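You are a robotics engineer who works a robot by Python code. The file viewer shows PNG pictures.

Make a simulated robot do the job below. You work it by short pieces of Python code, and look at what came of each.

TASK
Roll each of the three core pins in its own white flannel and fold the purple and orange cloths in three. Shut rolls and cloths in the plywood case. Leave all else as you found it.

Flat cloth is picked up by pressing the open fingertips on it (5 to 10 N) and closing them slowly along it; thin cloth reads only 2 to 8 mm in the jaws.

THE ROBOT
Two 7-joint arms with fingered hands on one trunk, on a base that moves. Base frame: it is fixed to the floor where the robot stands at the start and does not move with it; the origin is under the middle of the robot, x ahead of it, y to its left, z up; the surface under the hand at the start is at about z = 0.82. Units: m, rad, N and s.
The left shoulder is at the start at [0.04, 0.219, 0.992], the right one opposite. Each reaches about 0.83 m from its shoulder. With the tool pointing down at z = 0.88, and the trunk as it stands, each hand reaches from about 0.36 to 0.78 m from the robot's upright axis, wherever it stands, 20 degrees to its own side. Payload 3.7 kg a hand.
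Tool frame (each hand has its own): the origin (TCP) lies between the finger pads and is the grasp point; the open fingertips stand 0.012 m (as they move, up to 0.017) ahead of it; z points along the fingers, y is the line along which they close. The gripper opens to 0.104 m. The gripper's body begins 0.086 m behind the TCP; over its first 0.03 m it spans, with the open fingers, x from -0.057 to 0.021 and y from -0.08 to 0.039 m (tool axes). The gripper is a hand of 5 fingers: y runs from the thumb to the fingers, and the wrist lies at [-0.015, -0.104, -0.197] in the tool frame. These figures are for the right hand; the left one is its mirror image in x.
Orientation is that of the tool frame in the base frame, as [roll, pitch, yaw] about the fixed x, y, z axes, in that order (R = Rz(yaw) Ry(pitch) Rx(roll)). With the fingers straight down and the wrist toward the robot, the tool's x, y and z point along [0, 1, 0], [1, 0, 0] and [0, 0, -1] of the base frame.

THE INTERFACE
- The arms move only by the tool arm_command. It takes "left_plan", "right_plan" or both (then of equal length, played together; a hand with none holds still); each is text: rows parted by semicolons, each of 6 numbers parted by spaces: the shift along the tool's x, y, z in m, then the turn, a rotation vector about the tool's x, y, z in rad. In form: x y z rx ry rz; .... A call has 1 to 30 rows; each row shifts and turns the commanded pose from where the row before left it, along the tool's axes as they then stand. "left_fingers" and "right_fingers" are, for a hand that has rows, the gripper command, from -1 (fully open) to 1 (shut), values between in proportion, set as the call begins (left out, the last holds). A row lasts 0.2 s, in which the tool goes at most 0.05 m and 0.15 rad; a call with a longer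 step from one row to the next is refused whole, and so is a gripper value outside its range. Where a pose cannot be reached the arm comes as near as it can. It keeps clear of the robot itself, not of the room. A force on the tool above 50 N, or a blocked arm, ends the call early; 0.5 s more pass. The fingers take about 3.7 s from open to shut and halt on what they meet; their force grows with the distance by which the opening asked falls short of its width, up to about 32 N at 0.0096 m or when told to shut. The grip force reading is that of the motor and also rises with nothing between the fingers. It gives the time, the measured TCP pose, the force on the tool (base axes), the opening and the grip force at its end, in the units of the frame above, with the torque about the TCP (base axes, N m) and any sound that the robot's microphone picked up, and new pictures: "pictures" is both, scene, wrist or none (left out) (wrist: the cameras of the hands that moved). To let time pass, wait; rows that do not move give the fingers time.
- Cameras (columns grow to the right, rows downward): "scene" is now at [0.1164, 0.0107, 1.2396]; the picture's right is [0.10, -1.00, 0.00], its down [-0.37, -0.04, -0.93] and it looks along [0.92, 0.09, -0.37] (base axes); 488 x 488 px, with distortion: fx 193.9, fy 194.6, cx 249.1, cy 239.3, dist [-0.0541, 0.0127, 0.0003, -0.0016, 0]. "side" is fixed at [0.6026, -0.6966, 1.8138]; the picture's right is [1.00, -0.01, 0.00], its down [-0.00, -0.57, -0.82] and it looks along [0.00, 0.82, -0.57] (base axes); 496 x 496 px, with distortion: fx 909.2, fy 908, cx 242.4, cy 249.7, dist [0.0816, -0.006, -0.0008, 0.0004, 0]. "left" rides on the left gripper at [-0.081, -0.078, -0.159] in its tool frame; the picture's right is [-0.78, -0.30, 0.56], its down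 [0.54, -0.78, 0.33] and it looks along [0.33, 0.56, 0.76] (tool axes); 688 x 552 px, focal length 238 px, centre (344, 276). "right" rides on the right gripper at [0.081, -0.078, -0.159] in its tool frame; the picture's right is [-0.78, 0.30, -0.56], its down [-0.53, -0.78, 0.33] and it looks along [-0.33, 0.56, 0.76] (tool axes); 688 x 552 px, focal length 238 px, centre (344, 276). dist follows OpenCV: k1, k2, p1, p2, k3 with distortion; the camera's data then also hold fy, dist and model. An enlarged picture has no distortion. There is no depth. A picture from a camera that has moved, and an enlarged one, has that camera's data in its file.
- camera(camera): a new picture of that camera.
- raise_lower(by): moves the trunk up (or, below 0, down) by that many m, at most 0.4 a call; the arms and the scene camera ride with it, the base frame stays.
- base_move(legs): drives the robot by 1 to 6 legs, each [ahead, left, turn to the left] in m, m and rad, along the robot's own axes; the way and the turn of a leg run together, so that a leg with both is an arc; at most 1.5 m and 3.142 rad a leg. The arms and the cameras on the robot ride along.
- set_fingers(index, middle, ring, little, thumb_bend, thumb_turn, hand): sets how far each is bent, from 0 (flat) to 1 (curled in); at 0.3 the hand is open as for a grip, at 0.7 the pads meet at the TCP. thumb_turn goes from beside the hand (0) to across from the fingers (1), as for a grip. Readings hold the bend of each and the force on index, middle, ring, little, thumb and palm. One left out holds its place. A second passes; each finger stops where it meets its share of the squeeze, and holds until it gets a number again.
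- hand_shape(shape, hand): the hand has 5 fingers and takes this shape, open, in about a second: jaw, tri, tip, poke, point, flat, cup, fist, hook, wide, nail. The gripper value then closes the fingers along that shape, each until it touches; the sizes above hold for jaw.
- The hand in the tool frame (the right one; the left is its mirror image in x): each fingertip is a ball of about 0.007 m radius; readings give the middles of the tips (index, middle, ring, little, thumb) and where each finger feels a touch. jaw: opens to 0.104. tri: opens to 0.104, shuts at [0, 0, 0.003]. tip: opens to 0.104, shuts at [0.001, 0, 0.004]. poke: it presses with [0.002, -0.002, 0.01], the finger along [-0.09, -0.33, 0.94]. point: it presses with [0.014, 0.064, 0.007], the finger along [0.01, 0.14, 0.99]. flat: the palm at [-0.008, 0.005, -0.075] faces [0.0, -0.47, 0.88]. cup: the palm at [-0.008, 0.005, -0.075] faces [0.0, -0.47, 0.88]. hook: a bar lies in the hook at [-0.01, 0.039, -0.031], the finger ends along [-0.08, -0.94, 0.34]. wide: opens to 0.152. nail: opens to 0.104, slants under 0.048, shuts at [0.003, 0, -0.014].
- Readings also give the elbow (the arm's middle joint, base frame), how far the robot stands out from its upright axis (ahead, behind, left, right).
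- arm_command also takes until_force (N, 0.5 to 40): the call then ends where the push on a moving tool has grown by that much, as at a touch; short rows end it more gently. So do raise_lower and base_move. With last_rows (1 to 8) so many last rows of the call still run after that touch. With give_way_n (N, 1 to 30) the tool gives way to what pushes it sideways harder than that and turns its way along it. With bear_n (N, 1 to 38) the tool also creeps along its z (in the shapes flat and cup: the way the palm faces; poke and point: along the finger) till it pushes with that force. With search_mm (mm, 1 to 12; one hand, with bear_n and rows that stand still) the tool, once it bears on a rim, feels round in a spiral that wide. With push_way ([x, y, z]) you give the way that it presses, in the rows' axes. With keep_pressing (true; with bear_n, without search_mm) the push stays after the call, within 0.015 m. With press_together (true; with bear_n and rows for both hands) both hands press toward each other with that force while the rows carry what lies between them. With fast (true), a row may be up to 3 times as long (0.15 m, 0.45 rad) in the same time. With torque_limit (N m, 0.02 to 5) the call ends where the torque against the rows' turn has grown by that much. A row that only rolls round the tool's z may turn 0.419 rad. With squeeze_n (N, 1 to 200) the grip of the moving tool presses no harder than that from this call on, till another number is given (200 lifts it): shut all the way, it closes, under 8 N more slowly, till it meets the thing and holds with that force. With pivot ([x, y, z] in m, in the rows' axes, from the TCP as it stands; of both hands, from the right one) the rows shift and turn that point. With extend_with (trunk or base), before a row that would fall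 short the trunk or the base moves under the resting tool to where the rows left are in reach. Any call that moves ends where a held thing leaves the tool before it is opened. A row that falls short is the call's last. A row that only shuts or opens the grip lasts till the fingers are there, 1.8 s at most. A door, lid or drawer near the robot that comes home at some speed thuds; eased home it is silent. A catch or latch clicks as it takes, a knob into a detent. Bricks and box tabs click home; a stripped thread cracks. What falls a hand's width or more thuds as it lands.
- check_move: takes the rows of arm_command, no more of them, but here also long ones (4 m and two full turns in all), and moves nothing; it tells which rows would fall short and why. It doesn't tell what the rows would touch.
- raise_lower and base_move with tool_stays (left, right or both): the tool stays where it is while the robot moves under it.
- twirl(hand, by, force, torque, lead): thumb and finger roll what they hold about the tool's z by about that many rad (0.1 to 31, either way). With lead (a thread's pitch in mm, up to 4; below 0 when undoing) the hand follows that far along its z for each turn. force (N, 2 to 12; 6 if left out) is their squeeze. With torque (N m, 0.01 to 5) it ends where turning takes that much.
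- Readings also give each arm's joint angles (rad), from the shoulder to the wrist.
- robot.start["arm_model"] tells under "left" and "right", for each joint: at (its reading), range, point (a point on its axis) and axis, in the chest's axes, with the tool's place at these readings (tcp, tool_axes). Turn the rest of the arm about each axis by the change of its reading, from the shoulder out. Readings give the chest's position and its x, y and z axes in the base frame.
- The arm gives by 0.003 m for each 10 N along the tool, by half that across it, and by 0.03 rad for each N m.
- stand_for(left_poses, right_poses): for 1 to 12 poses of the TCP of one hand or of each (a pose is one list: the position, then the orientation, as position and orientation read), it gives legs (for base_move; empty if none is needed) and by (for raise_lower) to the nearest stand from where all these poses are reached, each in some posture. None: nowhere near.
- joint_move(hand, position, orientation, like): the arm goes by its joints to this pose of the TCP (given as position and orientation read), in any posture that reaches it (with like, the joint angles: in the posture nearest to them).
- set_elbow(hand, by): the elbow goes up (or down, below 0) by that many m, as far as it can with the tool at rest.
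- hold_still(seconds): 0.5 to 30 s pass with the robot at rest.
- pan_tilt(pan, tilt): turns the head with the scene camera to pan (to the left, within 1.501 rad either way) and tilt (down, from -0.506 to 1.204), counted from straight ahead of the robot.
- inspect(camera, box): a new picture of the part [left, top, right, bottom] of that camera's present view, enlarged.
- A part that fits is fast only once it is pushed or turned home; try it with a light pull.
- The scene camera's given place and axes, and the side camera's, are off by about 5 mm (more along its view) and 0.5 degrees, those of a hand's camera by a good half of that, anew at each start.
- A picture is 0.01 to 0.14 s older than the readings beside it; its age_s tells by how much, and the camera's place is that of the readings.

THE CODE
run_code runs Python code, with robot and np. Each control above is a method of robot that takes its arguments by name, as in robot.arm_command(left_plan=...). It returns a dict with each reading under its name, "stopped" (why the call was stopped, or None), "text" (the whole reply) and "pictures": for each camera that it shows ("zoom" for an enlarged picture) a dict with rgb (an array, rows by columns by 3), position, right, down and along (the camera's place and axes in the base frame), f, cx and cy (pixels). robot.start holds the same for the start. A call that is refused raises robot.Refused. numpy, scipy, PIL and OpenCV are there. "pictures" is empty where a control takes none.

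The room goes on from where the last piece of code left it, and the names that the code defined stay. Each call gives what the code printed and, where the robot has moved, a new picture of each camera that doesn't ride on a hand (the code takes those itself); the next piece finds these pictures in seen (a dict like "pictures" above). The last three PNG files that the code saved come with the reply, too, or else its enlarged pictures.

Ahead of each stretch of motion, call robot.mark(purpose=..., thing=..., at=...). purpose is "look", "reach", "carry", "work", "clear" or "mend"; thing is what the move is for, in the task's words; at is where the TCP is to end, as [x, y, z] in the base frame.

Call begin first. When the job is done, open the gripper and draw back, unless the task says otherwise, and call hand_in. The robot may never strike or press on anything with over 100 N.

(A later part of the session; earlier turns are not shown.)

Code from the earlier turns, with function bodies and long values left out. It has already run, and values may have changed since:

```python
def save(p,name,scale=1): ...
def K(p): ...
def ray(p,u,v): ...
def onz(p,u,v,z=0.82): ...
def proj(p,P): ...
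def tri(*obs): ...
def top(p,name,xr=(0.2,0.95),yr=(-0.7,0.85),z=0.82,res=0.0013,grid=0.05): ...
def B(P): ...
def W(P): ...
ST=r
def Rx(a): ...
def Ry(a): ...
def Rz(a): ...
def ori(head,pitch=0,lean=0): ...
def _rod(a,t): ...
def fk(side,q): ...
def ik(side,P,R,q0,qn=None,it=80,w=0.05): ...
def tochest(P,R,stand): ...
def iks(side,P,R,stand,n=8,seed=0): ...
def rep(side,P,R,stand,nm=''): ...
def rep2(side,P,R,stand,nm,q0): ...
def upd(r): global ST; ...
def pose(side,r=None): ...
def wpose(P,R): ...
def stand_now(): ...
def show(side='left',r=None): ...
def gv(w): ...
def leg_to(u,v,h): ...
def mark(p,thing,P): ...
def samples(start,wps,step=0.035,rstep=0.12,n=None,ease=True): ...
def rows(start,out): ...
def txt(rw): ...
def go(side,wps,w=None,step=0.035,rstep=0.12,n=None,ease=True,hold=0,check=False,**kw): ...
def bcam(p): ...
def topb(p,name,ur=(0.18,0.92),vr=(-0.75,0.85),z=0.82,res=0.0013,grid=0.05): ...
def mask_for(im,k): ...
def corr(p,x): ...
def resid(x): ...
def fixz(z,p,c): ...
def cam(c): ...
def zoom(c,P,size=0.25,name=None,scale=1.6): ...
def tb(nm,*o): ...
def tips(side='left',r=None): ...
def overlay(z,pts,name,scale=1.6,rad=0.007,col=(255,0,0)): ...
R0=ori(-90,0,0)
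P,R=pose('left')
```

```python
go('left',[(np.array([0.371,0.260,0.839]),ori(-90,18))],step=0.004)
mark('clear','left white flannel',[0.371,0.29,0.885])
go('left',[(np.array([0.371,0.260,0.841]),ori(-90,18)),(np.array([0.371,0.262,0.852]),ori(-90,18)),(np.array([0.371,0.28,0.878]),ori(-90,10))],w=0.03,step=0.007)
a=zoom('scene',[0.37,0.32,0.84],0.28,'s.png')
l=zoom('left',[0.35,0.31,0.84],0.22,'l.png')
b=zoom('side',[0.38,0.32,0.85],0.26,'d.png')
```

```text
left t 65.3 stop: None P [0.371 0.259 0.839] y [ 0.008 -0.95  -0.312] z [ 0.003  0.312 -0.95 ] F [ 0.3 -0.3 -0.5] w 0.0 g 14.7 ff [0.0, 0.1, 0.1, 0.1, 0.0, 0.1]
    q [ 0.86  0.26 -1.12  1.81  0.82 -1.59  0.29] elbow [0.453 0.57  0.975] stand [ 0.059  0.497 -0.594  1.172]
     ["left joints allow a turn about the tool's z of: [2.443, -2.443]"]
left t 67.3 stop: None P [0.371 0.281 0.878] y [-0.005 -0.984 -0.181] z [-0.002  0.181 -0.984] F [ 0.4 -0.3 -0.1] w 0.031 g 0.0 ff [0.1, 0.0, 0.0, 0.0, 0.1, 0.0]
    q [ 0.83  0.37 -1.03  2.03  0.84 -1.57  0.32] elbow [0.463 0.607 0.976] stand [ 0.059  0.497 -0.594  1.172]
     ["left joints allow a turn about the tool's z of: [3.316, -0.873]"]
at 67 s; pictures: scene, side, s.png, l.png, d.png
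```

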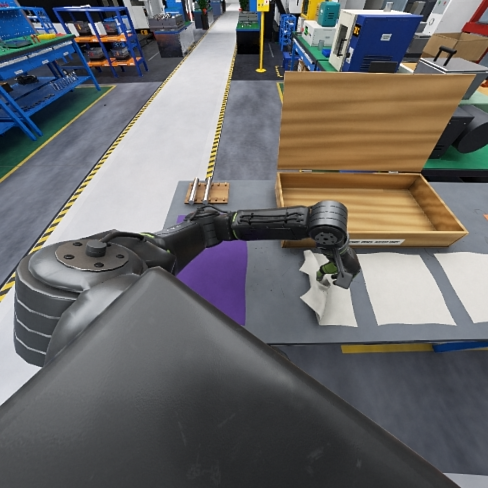

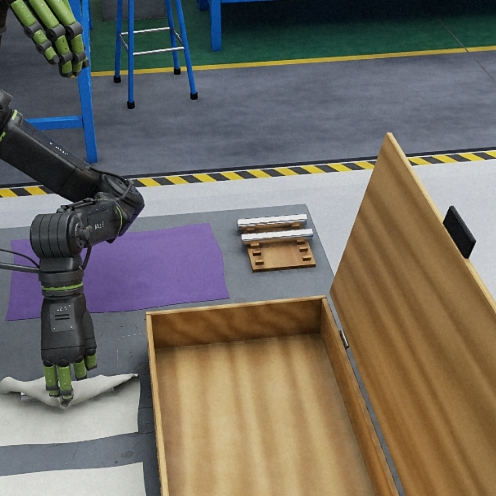

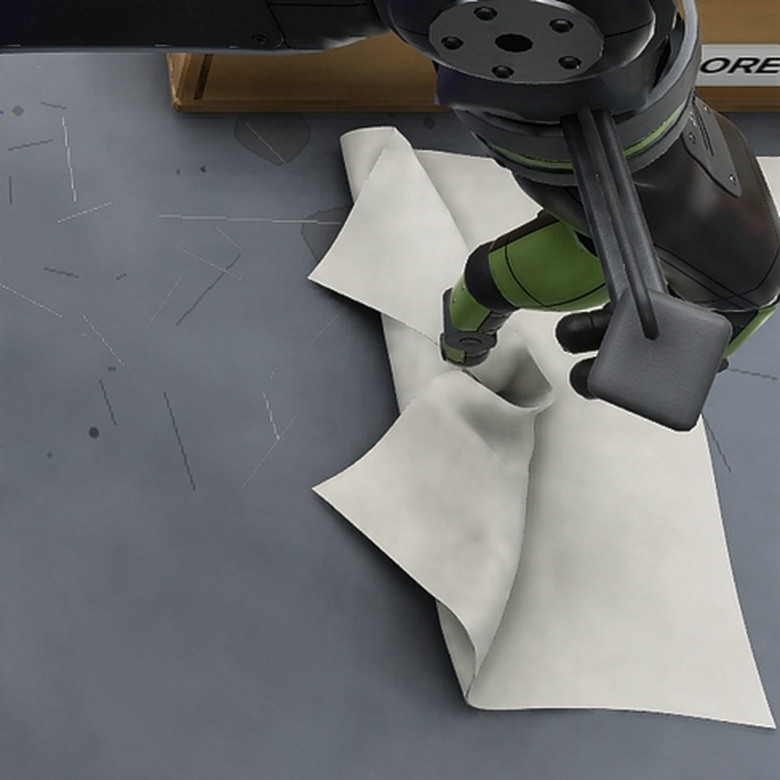

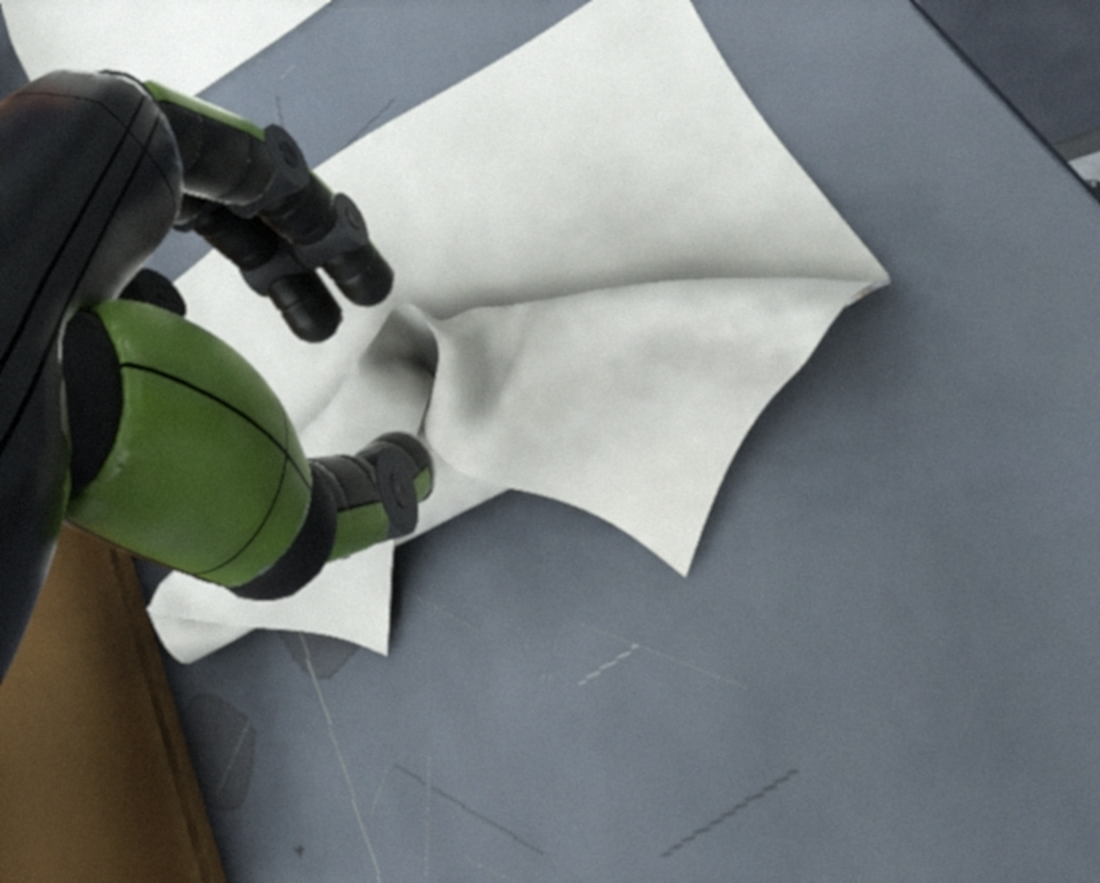

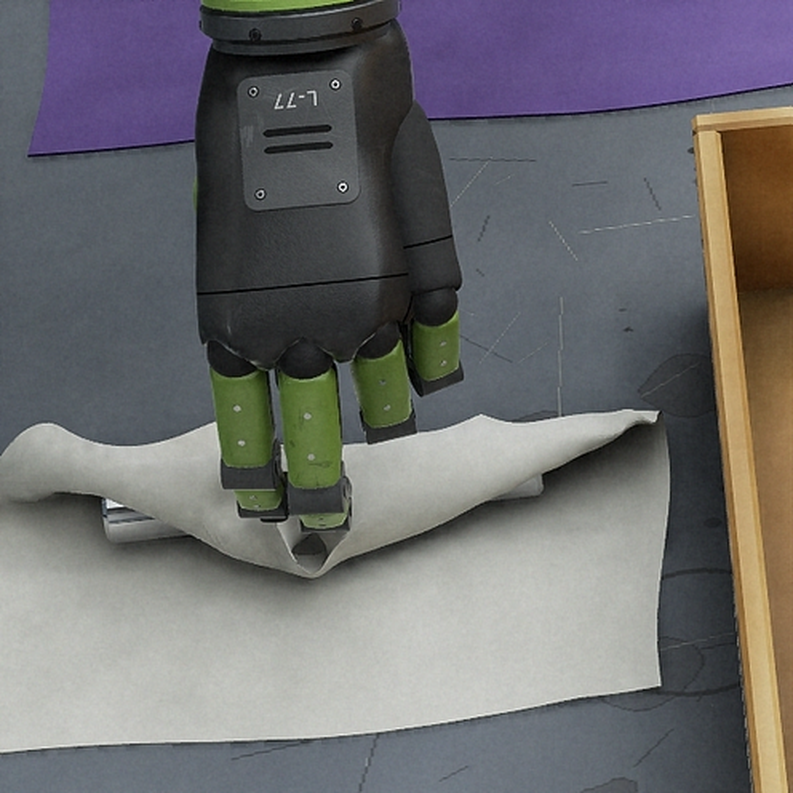

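```python
for uv in [(104,518),(541,474)]: print(B(onz(b,uv[0]/1.6,uv[1]/1.6,0.834)))
print('tip',tri((b,315/1.6,577/1.6),(a,552/1.6,400/1.6),(l,410/1.6,300/1.6)),B(tri((b,315/1.6,577/1.6),(a,552/1.6,400/1.6),(l,410/1.6,300/1.6))[0]))
print('wing n',B(tri((a,313/1.6,489/1.6),(l,686/1.6,576/1.6))[0]),'wing f',B(tri((a,308/1.6,279/1.6),(l,388/1.6,656/1.6))[0]))
print('rear',B(onz(a,395/1.6,380/1.6,0.834)),B(onz(l,460/1.6,516/1.6,0.834)))
wp=[(np.array([0.371,0.315,0.836]),ori(-90,2)),(np.array([0.371,0.305,0.868]),ori(-90,25)),(np.array([0.371,0.295,0.864]),ori(-90,55)),(np.array([0.371,0.295,0.845]),ori(-90,30))]
print(go('left',wp,check=True))
```

```text
[0.306 0.291 0.834]
[0.446 0.291 0.834]
tip (array([0.33 , 0.307, 0.831]), [0.0024, 0.0018, 0.0005]) [0.371 0.256 0.831]
wing n [0.339 0.349 0.824] wing f [0.421 0.339 0.83 ]
rear [0.376 0.314 0.834] [0.383 0.315 0.834]
every row is in reach
left fingertips at the last pose, as now bent (base frame): [[0.318, 0.327, 0.831], [0.336, 0.33, 0.831], [0.353, 0.328, 0.896], [0.364, 0.328, 0.903], [0.322, 0.367, 0.854]]
at 67 s; pictures: scene, side
```

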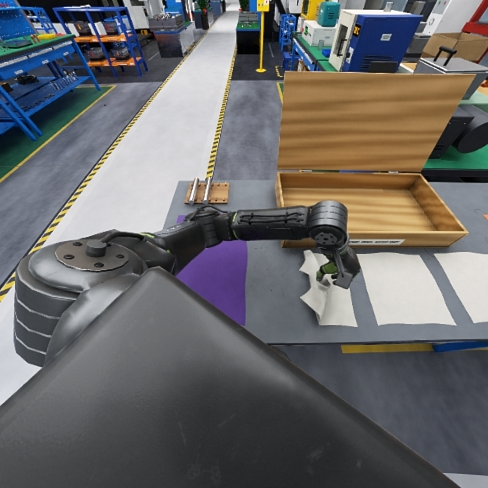

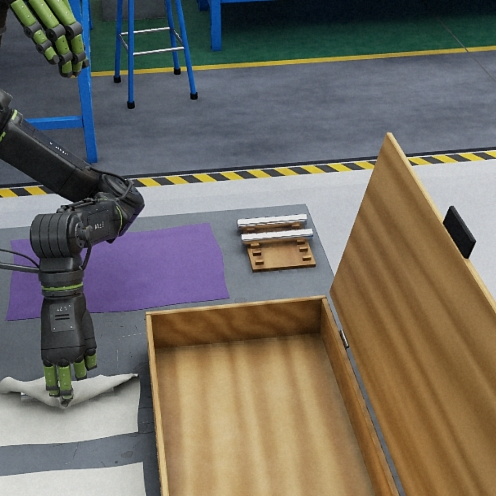

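```python
a=zoom('scene',[0.375,0.31,0.835],0.26);topb(a,'s.png',ur=(0.24,0.51),vr=(0.17,0.42),z=0.828,res=0.0003,grid=0.02)
l=zoom('left',[0.355,0.325,0.83],0.2);topb(l,'l.png',ur=(0.24,0.51),vr=(0.17,0.42),z=0.828,res=0.0003,grid=0.02)
r=zoom('right',[0.375,0.31,0.835],0.3,'r.png',1.3)
```

```text
at 67 s; pictures: s.png, l.png, r.png
```

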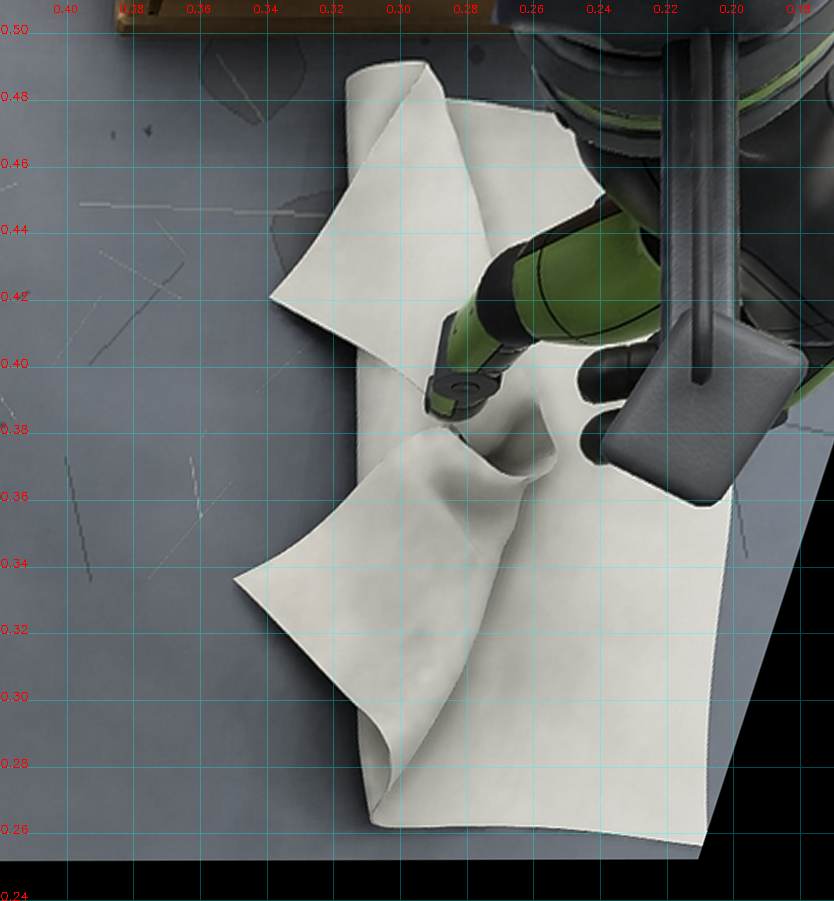

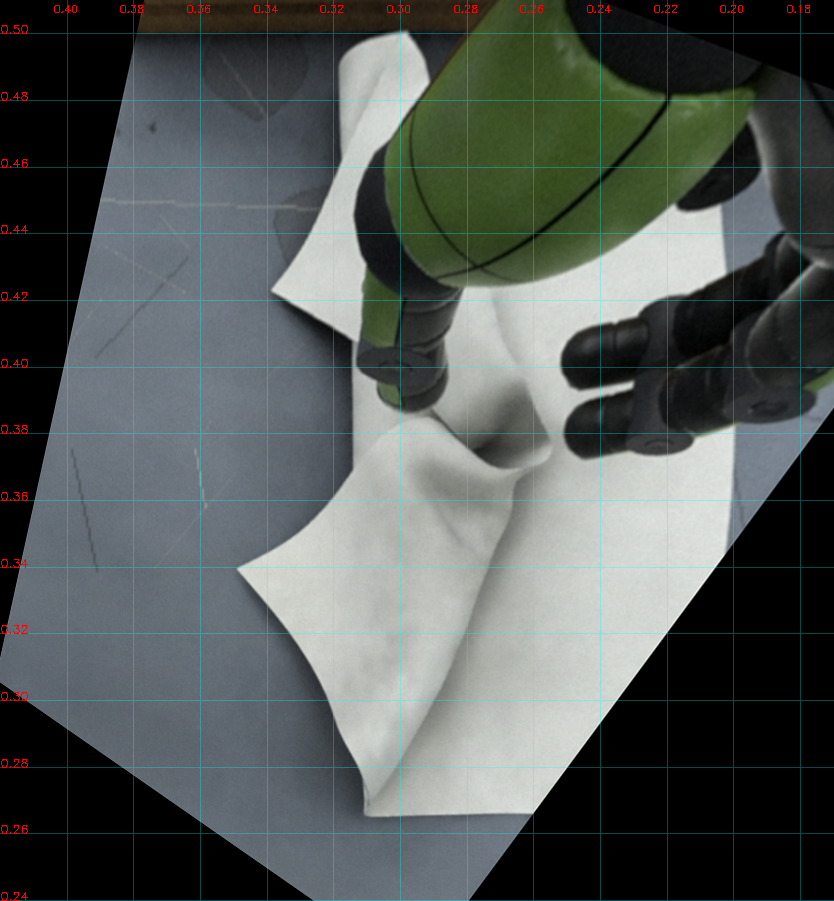

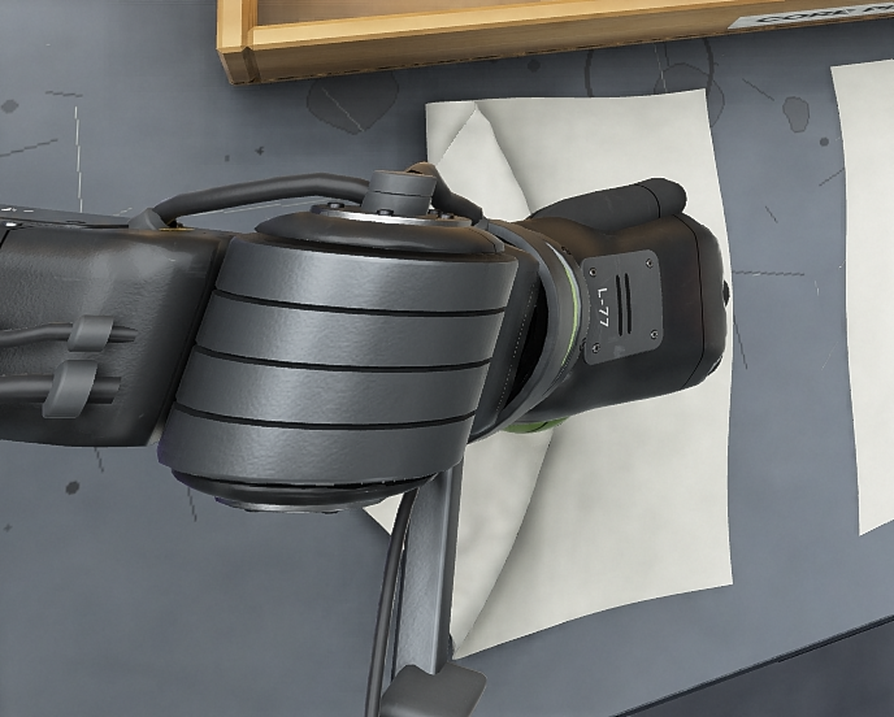

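```python
def chain(side,stand,lst,q):
    for nm,P,R in lst: q=rep2(side,P,R,stand,nm,q)
    return q
q=np.array(ST['left_joint angles'])
lst=[('wingN',[0.337,0.334,0.836],ori(-10)),('wingN end',[0.275,0.21,0.85],ori(-45)),('wingF',[0.422,0.331,0.836],ori(-10)),('wingF end',[0.465,0.21,0.85],ori(-45)),
('grip',[0.375,0.33,0.836],ori(-90)),('tuck',[0.375,0.31,0.865],ori(-90,55)),('flat0',[0.375,0.40,0.83],ori(-90,-20)),('flat1',[0.375,0.2,0.83],ori(-90,-20)),('case',[0.655,0.33,0.86],ori(-90,0))]
for st in [(-0.04,0.45,-0.45,1.17),(-0.05,0.45,-0.6,1.17)]:
    print(st);chain('left',st,lst,q)
    chain('right',st,[('pinch',[0.305,0.385,0.836],ori(90,10)),('end',[0.305,0.29,0.85],ori(90,-10))],np.array([0.7,0.7,-1.1,2,-1,1,0]))
print(go('left',[(np.array([0.337,0.334,0.88]),ori(-10)),(np.array([0.337,0.334,0.836]),ori(-10)),(np.array([0.275,0.21,0.85]),ori(-45)),(np.array([0.422,0.331,0.836]),ori(-10))],check=True))
```

```text
(-0.04, 0.45, -0.45, 1.17)
  wingN        [ 1.16  0.45 -1.67  2.13  0.51 -1.79  1.93] err 0.000 elbow [0.38 0.62 1.05]
  wingN end    [ 1.01  0.19 -1.47  1.95  0.43 -1.58  1.28] err 0.000 elbow [0.35 0.55 1.01]
  wingF        [ 1.04  0.53 -1.42  1.94  0.46 -1.64  1.6 ] err 0.000 elbow [0.37 0.65 1.03]
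  wingF end    [ 1.02  0.31 -1.18  1.5   0.59 -1.23  0.76] err 0.000 elbow [0.36 0.58 1.02]
  grip         [ 0.84  0.73 -1.11  1.92  1.11 -1.03 -0.09] err 0.000 elbow [0.35 0.72 1.01]
  tuck         [ 1.42  0.07 -1.7   1.19  1.48 -1.7   0.01] err 0.000 elbow [0.37 0.5  1.12]
  flat0        [ 0.63  1.12 -1.12  2.01  1.58 -0.44 -0.64] err 0.000 elbow [0.3  0.84 1.05]
  flat1        [ 0.81  0.49 -1.15  1.66  1.08 -0.63 -0.19] err 0.000 elbow [0.34 0.65 0.98]
  case         [ 1.37  0.14 -0.94  0.05  1.61 -1.23 -1.39] err 0.013 elbow [0.38 0.52 1.12]
  pinch        [ 1.01  0.14 -1.31  1.64 -1.85  1.38  2.5 ] err 0.000 elbow [0.13 0.09 1.  ]
  end          [ 1.    0.49 -1.24  1.61 -1.35  1.2   2.03] err 0.000 elbow [0.06 0.01 1.02]
(-0.05, 0.45, -0.6, 1.17)
  wingN        [ 1.13  0.62 -1.65  2.22  0.5  -1.82  1.99] err 0.000 elbow [0.4  0.61 1.06]
  wingN end    [ 1.02  0.36 -1.46  2.04  0.43 -1.6   1.37] err 0.000 elbow [0.37 0.54 1.01]
  wingF        [ 1.    0.72 -1.38  2.04  0.47 -1.65  1.67] err 0.000 elbow [0.39 0.65 1.04]
  wingF end    [ 0.98  0.51 -1.14  1.63  0.6  -1.24  0.83] err 0.000 elbow [0.38 0.59 1.02]
  grip         [ 0.78  0.94 -1.08  2.01  1.12 -0.95 -0.02] err 0.000 elbow [0.37 0.73 1.04]
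  tuck         [ 1.42  0.3  -1.69  1.35  1.5  -1.69  0.1 ] err 0.000 elbow [0.4  0.5  1.12]
  flat0        [ 0.57  1.33 -1.16  2.07  1.74 -0.25 -0.73] err 0.000 elbow [0.32 0.83 1.1 ]
  flat1        [ 0.77  0.69 -1.13  1.76  1.02 -0.57 -0.06] err 0.000 elbow [0.36 0.66 0.99]
  case         [ 1.22  0.49 -0.92  0.5   1.6  -1.22 -1.17] err 0.000 elbow [0.41 0.56 1.08]
  pinch        [ 1.09 -0.04 -1.41  1.45 -1.75  1.33  2.37] err 0.000 elbow [0.11 0.11 1.03]
  end          [ 1.06  0.26 -1.29  1.4  -1.32  1.27  1.93] err 0.000 elbow [0.05 0.04 1.02]
every row is in reach
left fingertips at the last pose, as now bent (base frame): [[0.392, 0.379, 0.832], [0.392, 0.397, 0.832], [0.363, 0.414, 0.891], [0.362, 0.425, 0.898], [0.347, 0.389, 0.833]]
at 67 s; pictures: scene, side
```

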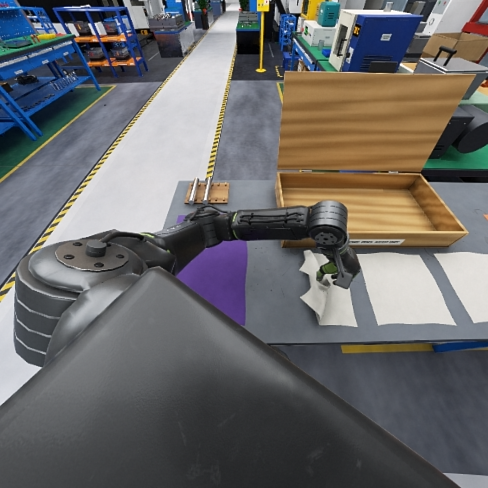

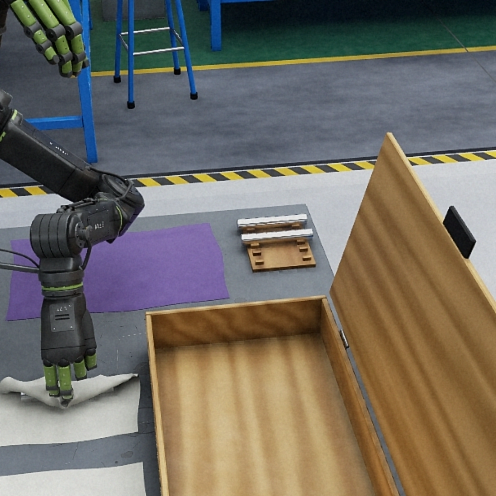

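```python
Rw=ori(-10)
mark('mend','left white flannel',[0.333,0.335,0.836])
go('left',[(np.array([0.345,0.325,0.885]),ori(-35)),(np.array([0.333,0.335,0.868]),Rw),(np.array([0.333,0.335,0.848]),Rw)],w=0.036,step=0.02)
l=zoom('left',[0.335,0.33,0.83],0.14);overlay(l,tips(),'l.png')
a=zoom('scene',[0.35,0.32,0.835],0.2);overlay(a,tips(),'s.png')
print(tips())
```

```text
left t 70.7 stop: None P [0.333 0.335 0.848] y [ 0.985 -0.172  0.004] z [ 0.003 -0.004 -1.   ] F [ 0.2 -0.   0. ] w 0.036 g 0.1 ff [0.0, 0.0, 0.1, 0.0, 0.1, 0.0]
    q [ 1.34  0.14 -1.89  2.2   0.79 -1.97  2.5 ] elbow [0.487 0.504 1.093] stand [ 0.059  0.497 -0.594  1.172]
     ["left joints allow a turn about the tool's z of: [2.094, -0.524]"]
[[0.356 0.322 0.844]
 [0.359 0.338 0.843]
 [0.33  0.36  0.903]
 [0.329 0.372 0.909]
 [0.307 0.339 0.844]]
at 71 s; pictures: scene, side, l.png, s.png
```

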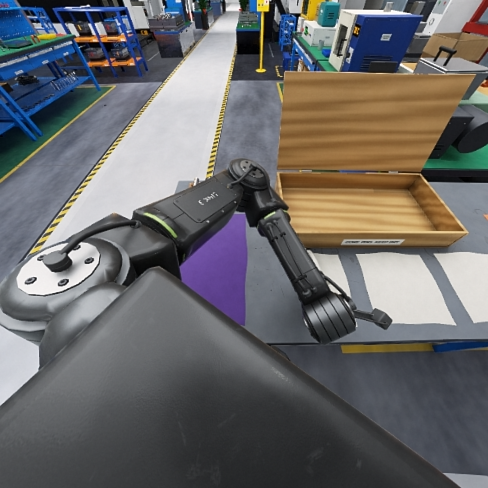

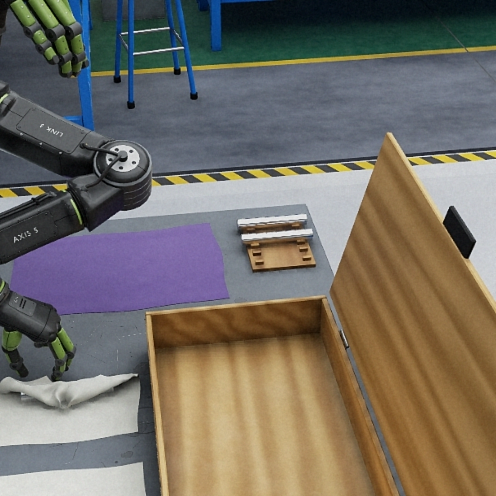

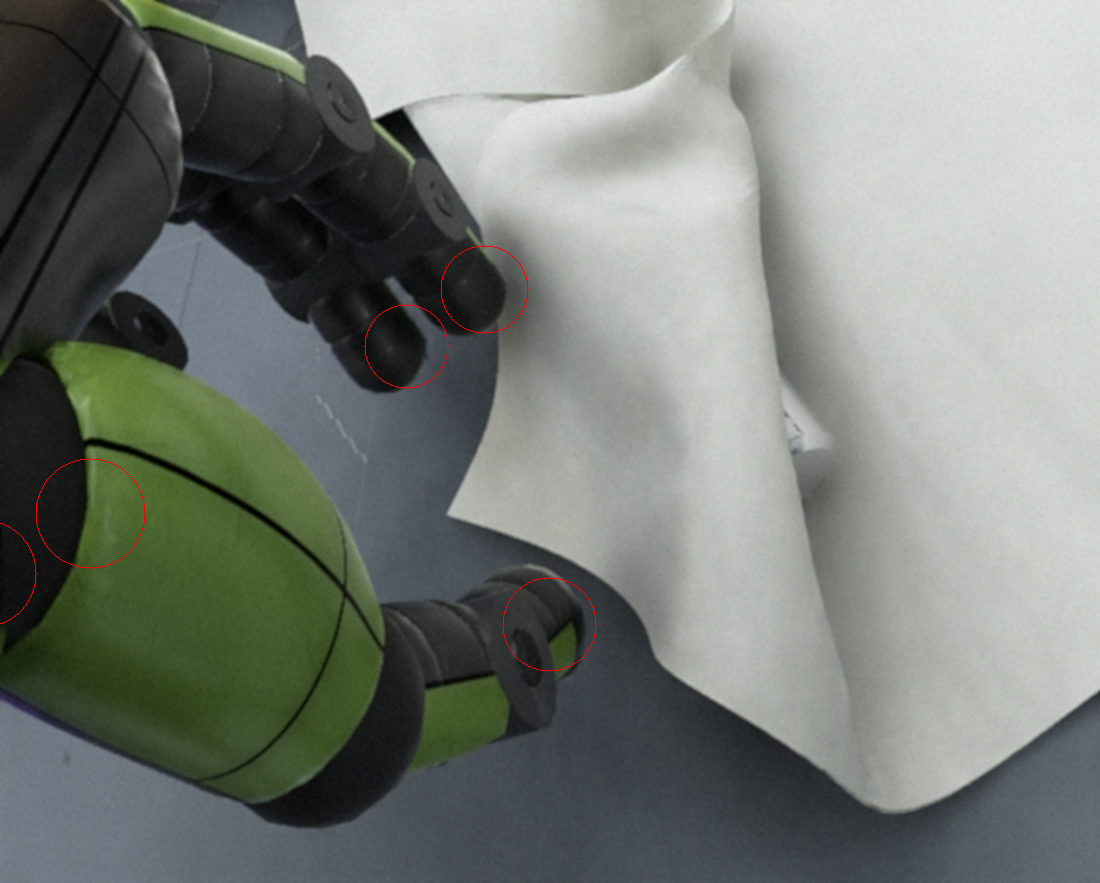

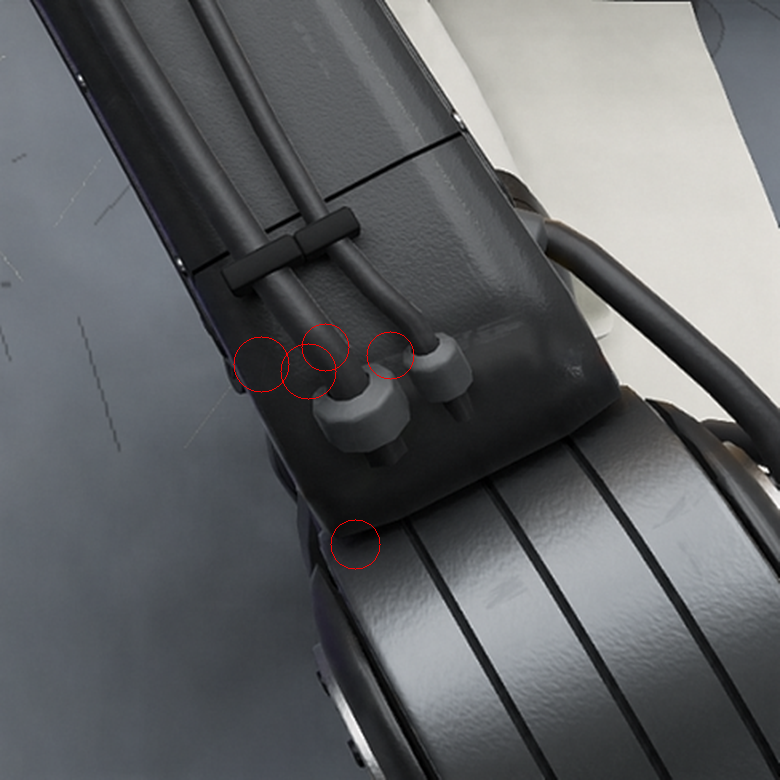

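```python
go('left',[(np.array([0.333,0.333,0.828]),Rw)],step=0.004,until_force=2.5)
go('left',[],w=0,hold=8,bear_n=2.5,squeeze_n=15)
print(ST['left_fingertips'])
l=zoom('left',[0.335,0.33,0.83],0.14,'l.png')
b=zoom('side',[0.37,0.32,0.84],0.26,'d.png')
```

```text
left t 72.5 stop: stopped in row 6 (left hand): the force on the tool changed by as much as was asked; the commanded pose now lies on the row's line, as far along as the tool got P [0.333 0.334 0.834] y [ 0.985 -0.172  0.002] z [ 0.001 -0.002 -1.   ] F [0.1 0.1 0.6] w 0.0364 g 0.1 ff [0.1, 0.0, 0.0, 0.0, 0.4, 0.0]
    q [ 1.31  0.14 -1.92  2.18  0.76 -1.95  2.49] elbow [0.485 0.505 1.085] stand [ 0.059  0.497 -0.594  1.172]
     ["left joints allow a turn about the tool's z of: [2.094, -0.524]", "stopped in row 6 (left hand): the force on the tool changed by as much as was asked; the commanded pose now lies on the row's line, as far along as the tool got"]
left t 76.6 stop: None P [0.333 0.333 0.835] y [ 0.985 -0.172  0.004] z [ 0.003 -0.003 -1.   ] F [-0.   0.5  2. ] w 0.0 g 14.7 ff [0.0, 0.0, 0.0, 0.0, 0.0, 0.0]
    q [ 1.31  0.14 -1.92  2.18  0.76 -1.95  2.49] elbow [0.485 0.505 1.085] stand [ 0.059  0.497 -0.594  1.172]
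     ["left joints allow a turn about the tool's z of: [2.094, -0.524]"]
[[-0.009, 0.003, 0.0038], [0.0085, -0.0018, 0.0041], [0.0251, -0.0043, -0.0661], [0.0371, -0.0053, -0.071], [-0.0001, -0.0062, 0.0032]]
at 80 s; pictures: scene, side, l.png, d.png
```

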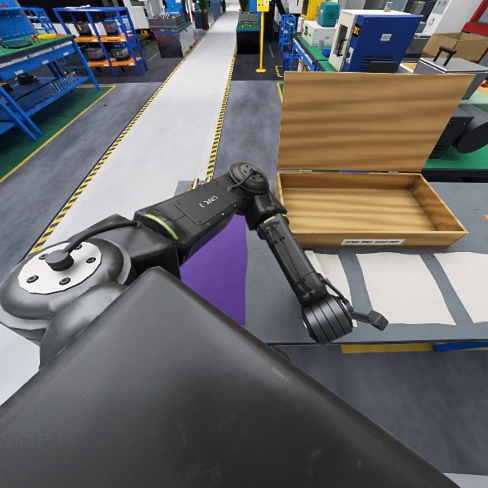

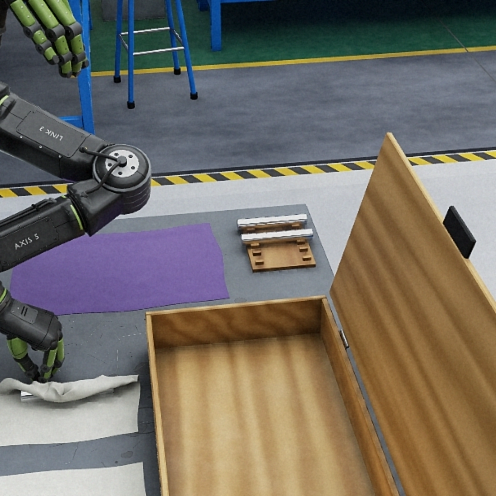

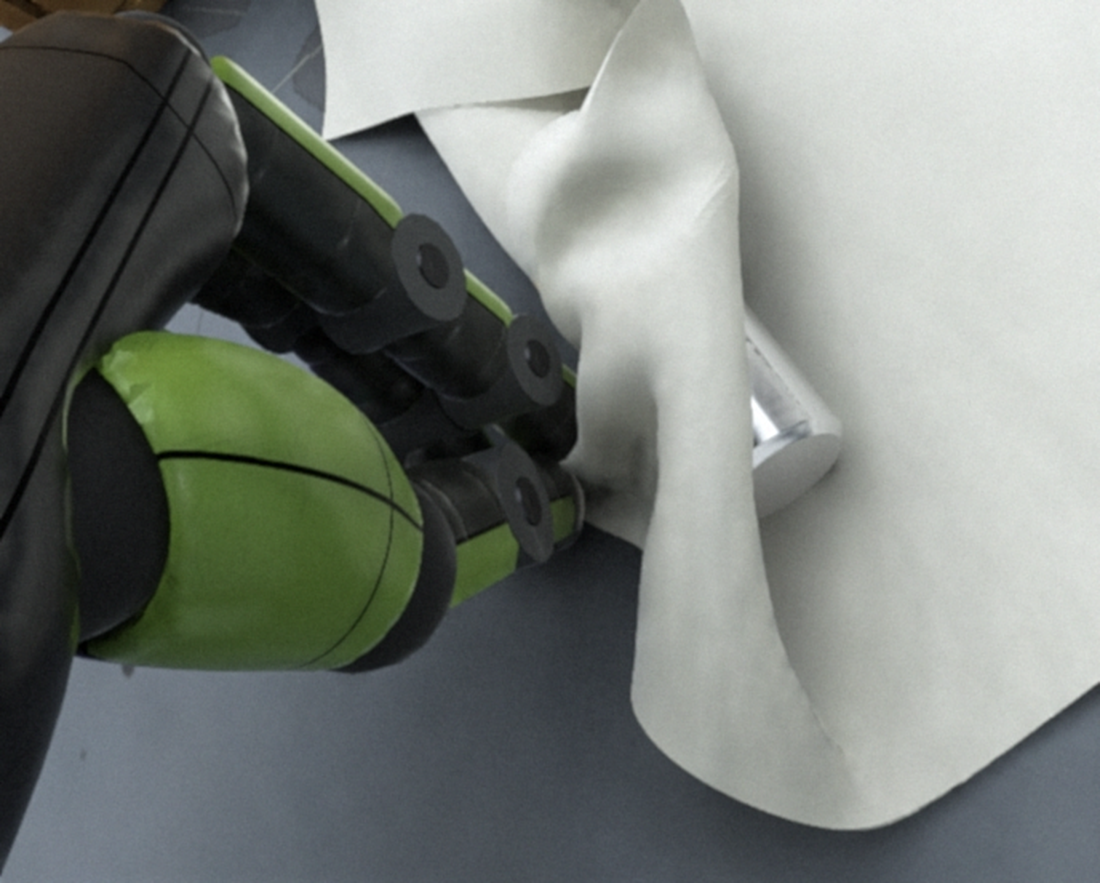

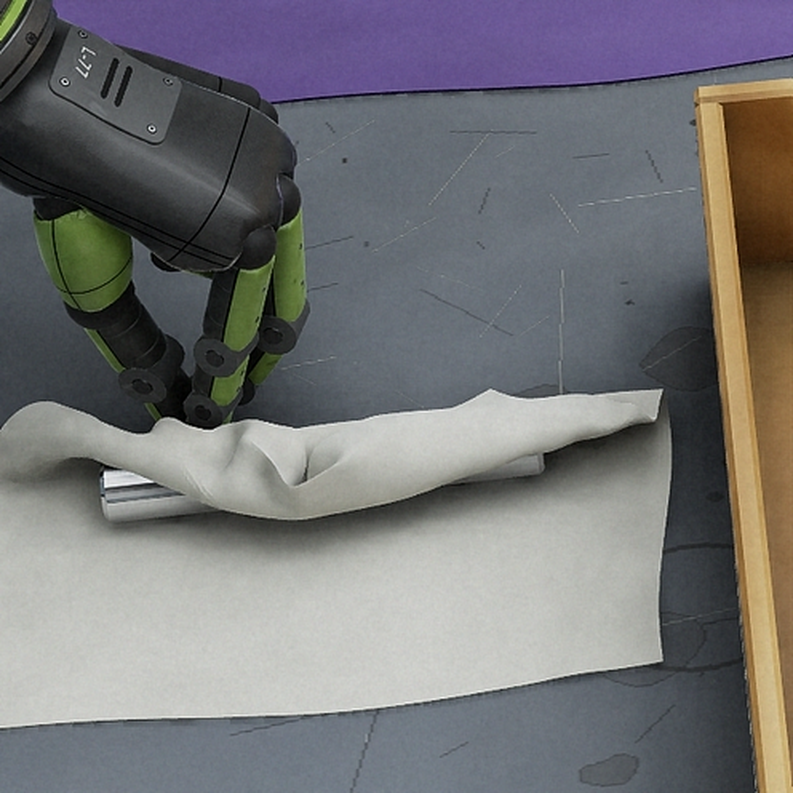

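```python
go('left',[(np.array([0.328,0.332,0.865]),ori(-15)),(np.array([0.308,0.298,0.902]),ori(-30))],step=0.012)
l=zoom('left',[0.32,0.30,0.85],0.18,'l.png')
b=zoom('side',[0.37,0.31,0.85],0.28,'d.png')
```

```text
left t 85.0 stop: None P [0.308 0.299 0.901] y [ 0.866 -0.5   -0.006] z [-0.003  0.005 -1.   ] F [ 0.3 -0.   0. ] w 0.0 g 15.2 ff [0.0, 0.0, 0.0, 0.1, 0.1, 0.1]
    q [ 1.52  0.1  -1.82  2.26  0.87 -1.81  2.24] elbow [0.486 0.485 1.153] stand [ 0.059  0.497 -0.594  1.172]
     ["left joints allow a turn about the tool's z of: [1.745, -0.873]"]
at 88 s; pictures: scene, side, l.png, d.png
```

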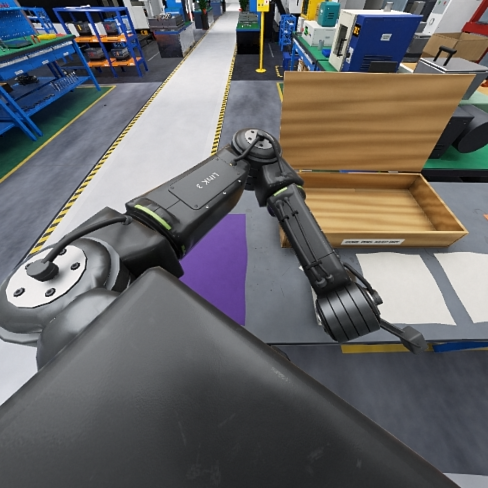

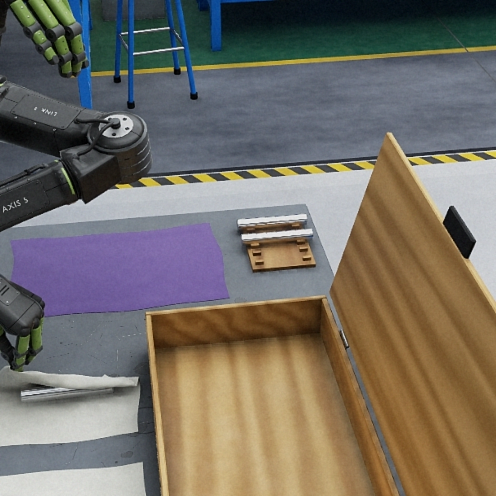

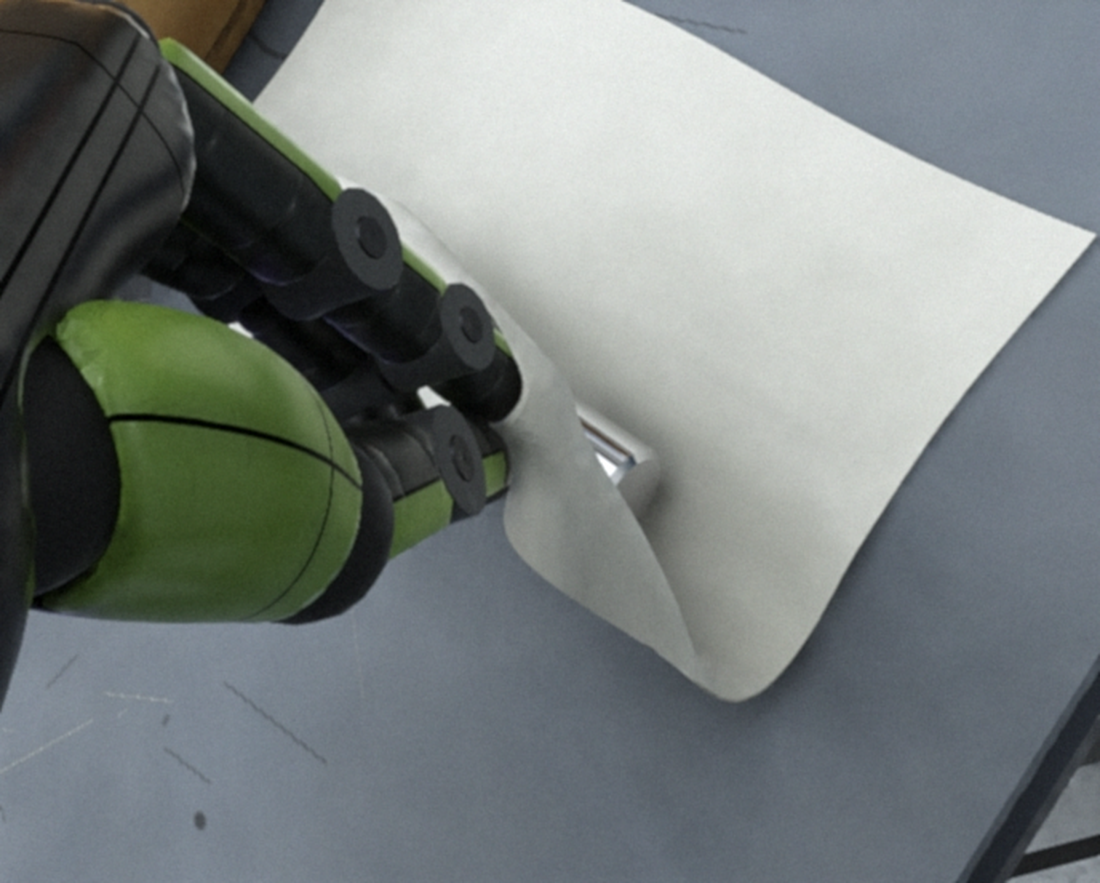

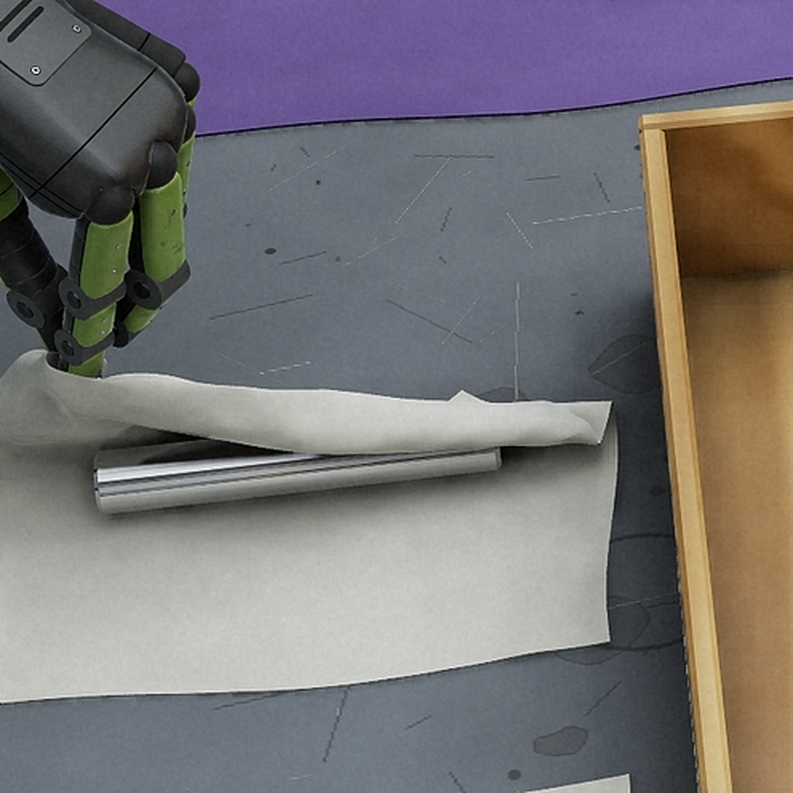

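```python
go('left',[(np.array([0.285,0.258,0.900]),ori(-40)),(np.array([0.274,0.228,0.872]),ori(-42,0,-6)),(np.array([0.272,0.220,0.847]),ori(-42,0,-10))],step=0.012)
l=zoom('left',[0.31,0.26,0.84],0.2,'l.png')
b=zoom('side',[0.37,0.29,0.85],0.3,'d.png')
```

```text
left t 93.6 stop: None P [0.272 0.22  0.847] y [ 0.74  -0.672 -0.002] z [-0.12  -0.13  -0.984] F [-0.1  0.  -0.1] w 0.0 g 15.3 ff [0.1, 0.0, 0.1, 0.0, 0.0, 0.0]
    q [ 1.42  0.03 -1.93  2.05  0.6  -1.47  2.13] elbow [0.471 0.47  1.117] stand [ 0.059  0.497 -0.594  1.172]
     ["left joints allow a turn about the tool's z of: [6.283, -1.222]"]
at 96 s; pictures: scene, side, l.png, d.png
```

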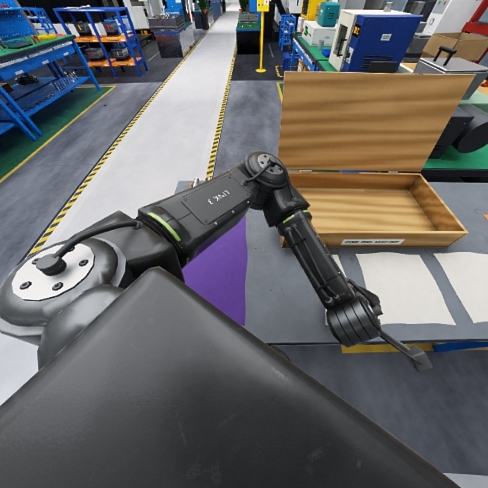

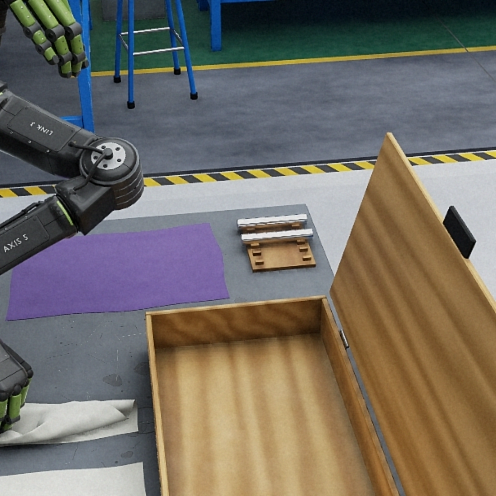

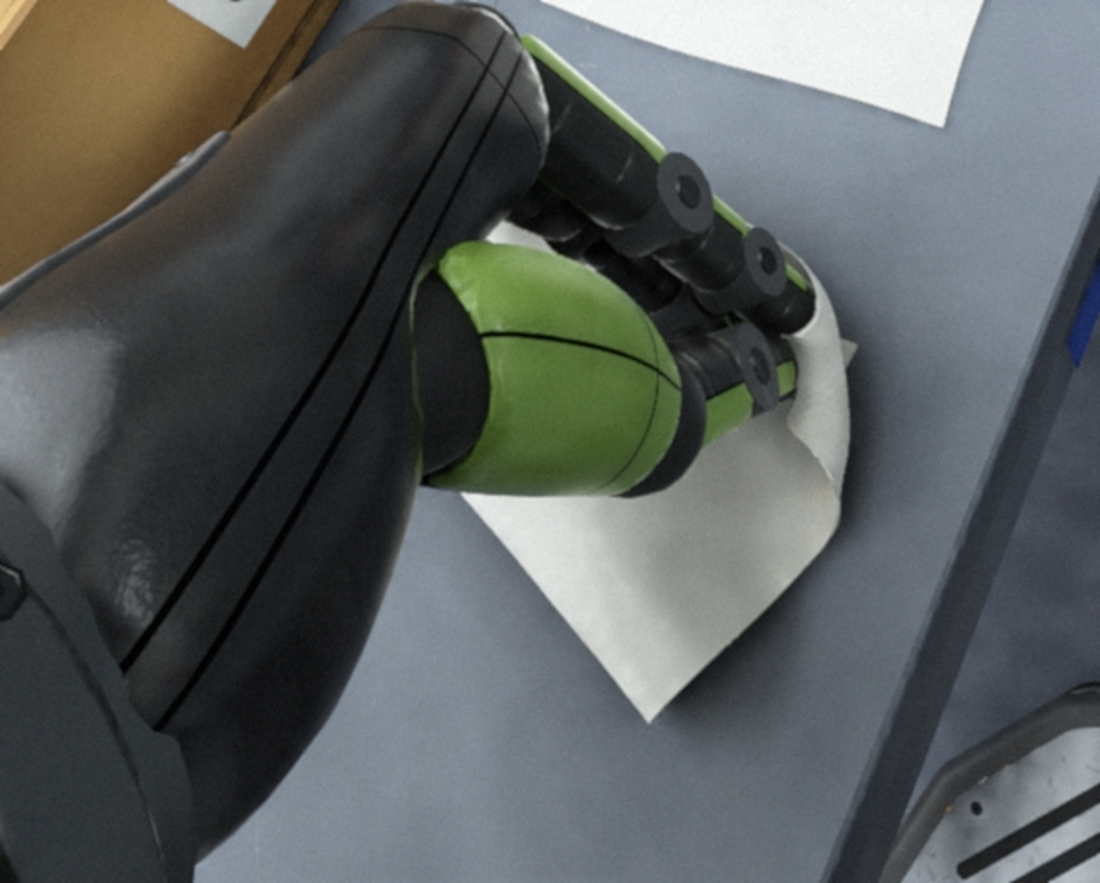

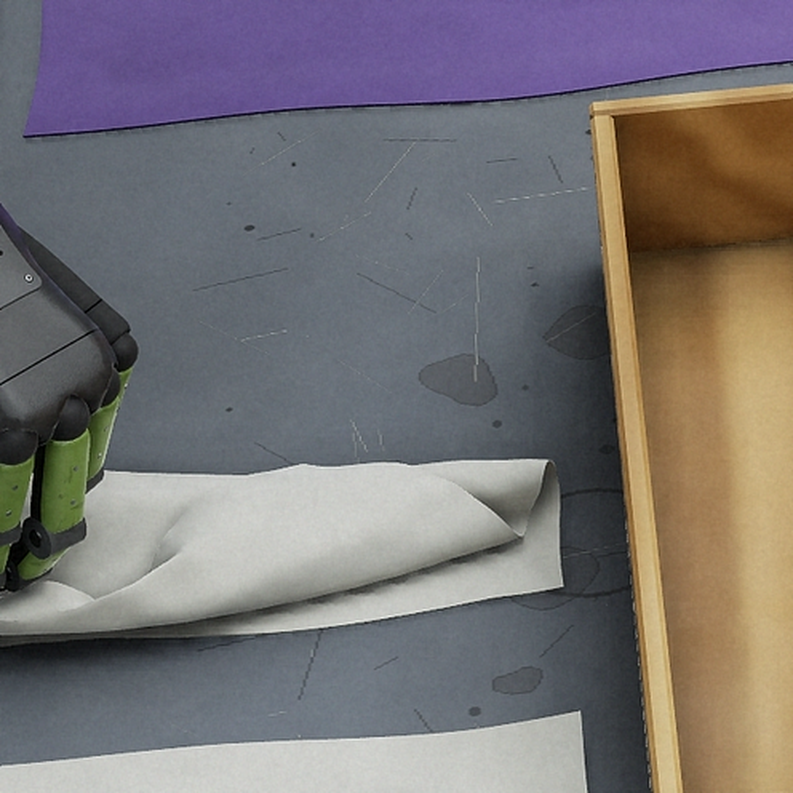

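```python
go('left',[(np.array([0.272,0.221,0.848]),ori(-42,0,-10)),(np.array([0.272,0.222,0.862]),ori(-42,0,-10)),(np.array([0.285,0.235,0.89]),ori(-45,0,-5)),(np.array([0.38,0.30,0.905]),ori(-70,0,0))],w=0.03,step=0.012)
a=zoom('scene',[0.375,0.26,0.835],0.3,'s.png')
l=zoom('left',[0.36,0.25,0.83],0.26,'l.png')
b=zoom('side',[0.38,0.27,0.84],0.28,'d.png')
```

```text
left t 100.3 stop: None P [0.38  0.299 0.906] y [ 0.345 -0.939  0.004] z [-0.001 -0.004 -1.   ] F [ 0.2 -0.   0. ] w 0.0316 g 0.0 ff [0.1, 0.1, 0.1, 0.1, 0.0, 0.0]
    q [ 1.7   0.53 -1.98  2.27  0.74 -1.03  1.42] elbow [0.533 0.616 1.203] stand [ 0.059  0.497 -0.594  1.173]
     ["left joints allow a turn about the tool's z of: [0.698, -1.745]"]
at 100 s; pictures: scene, side, s.png, l.png, d.png
```

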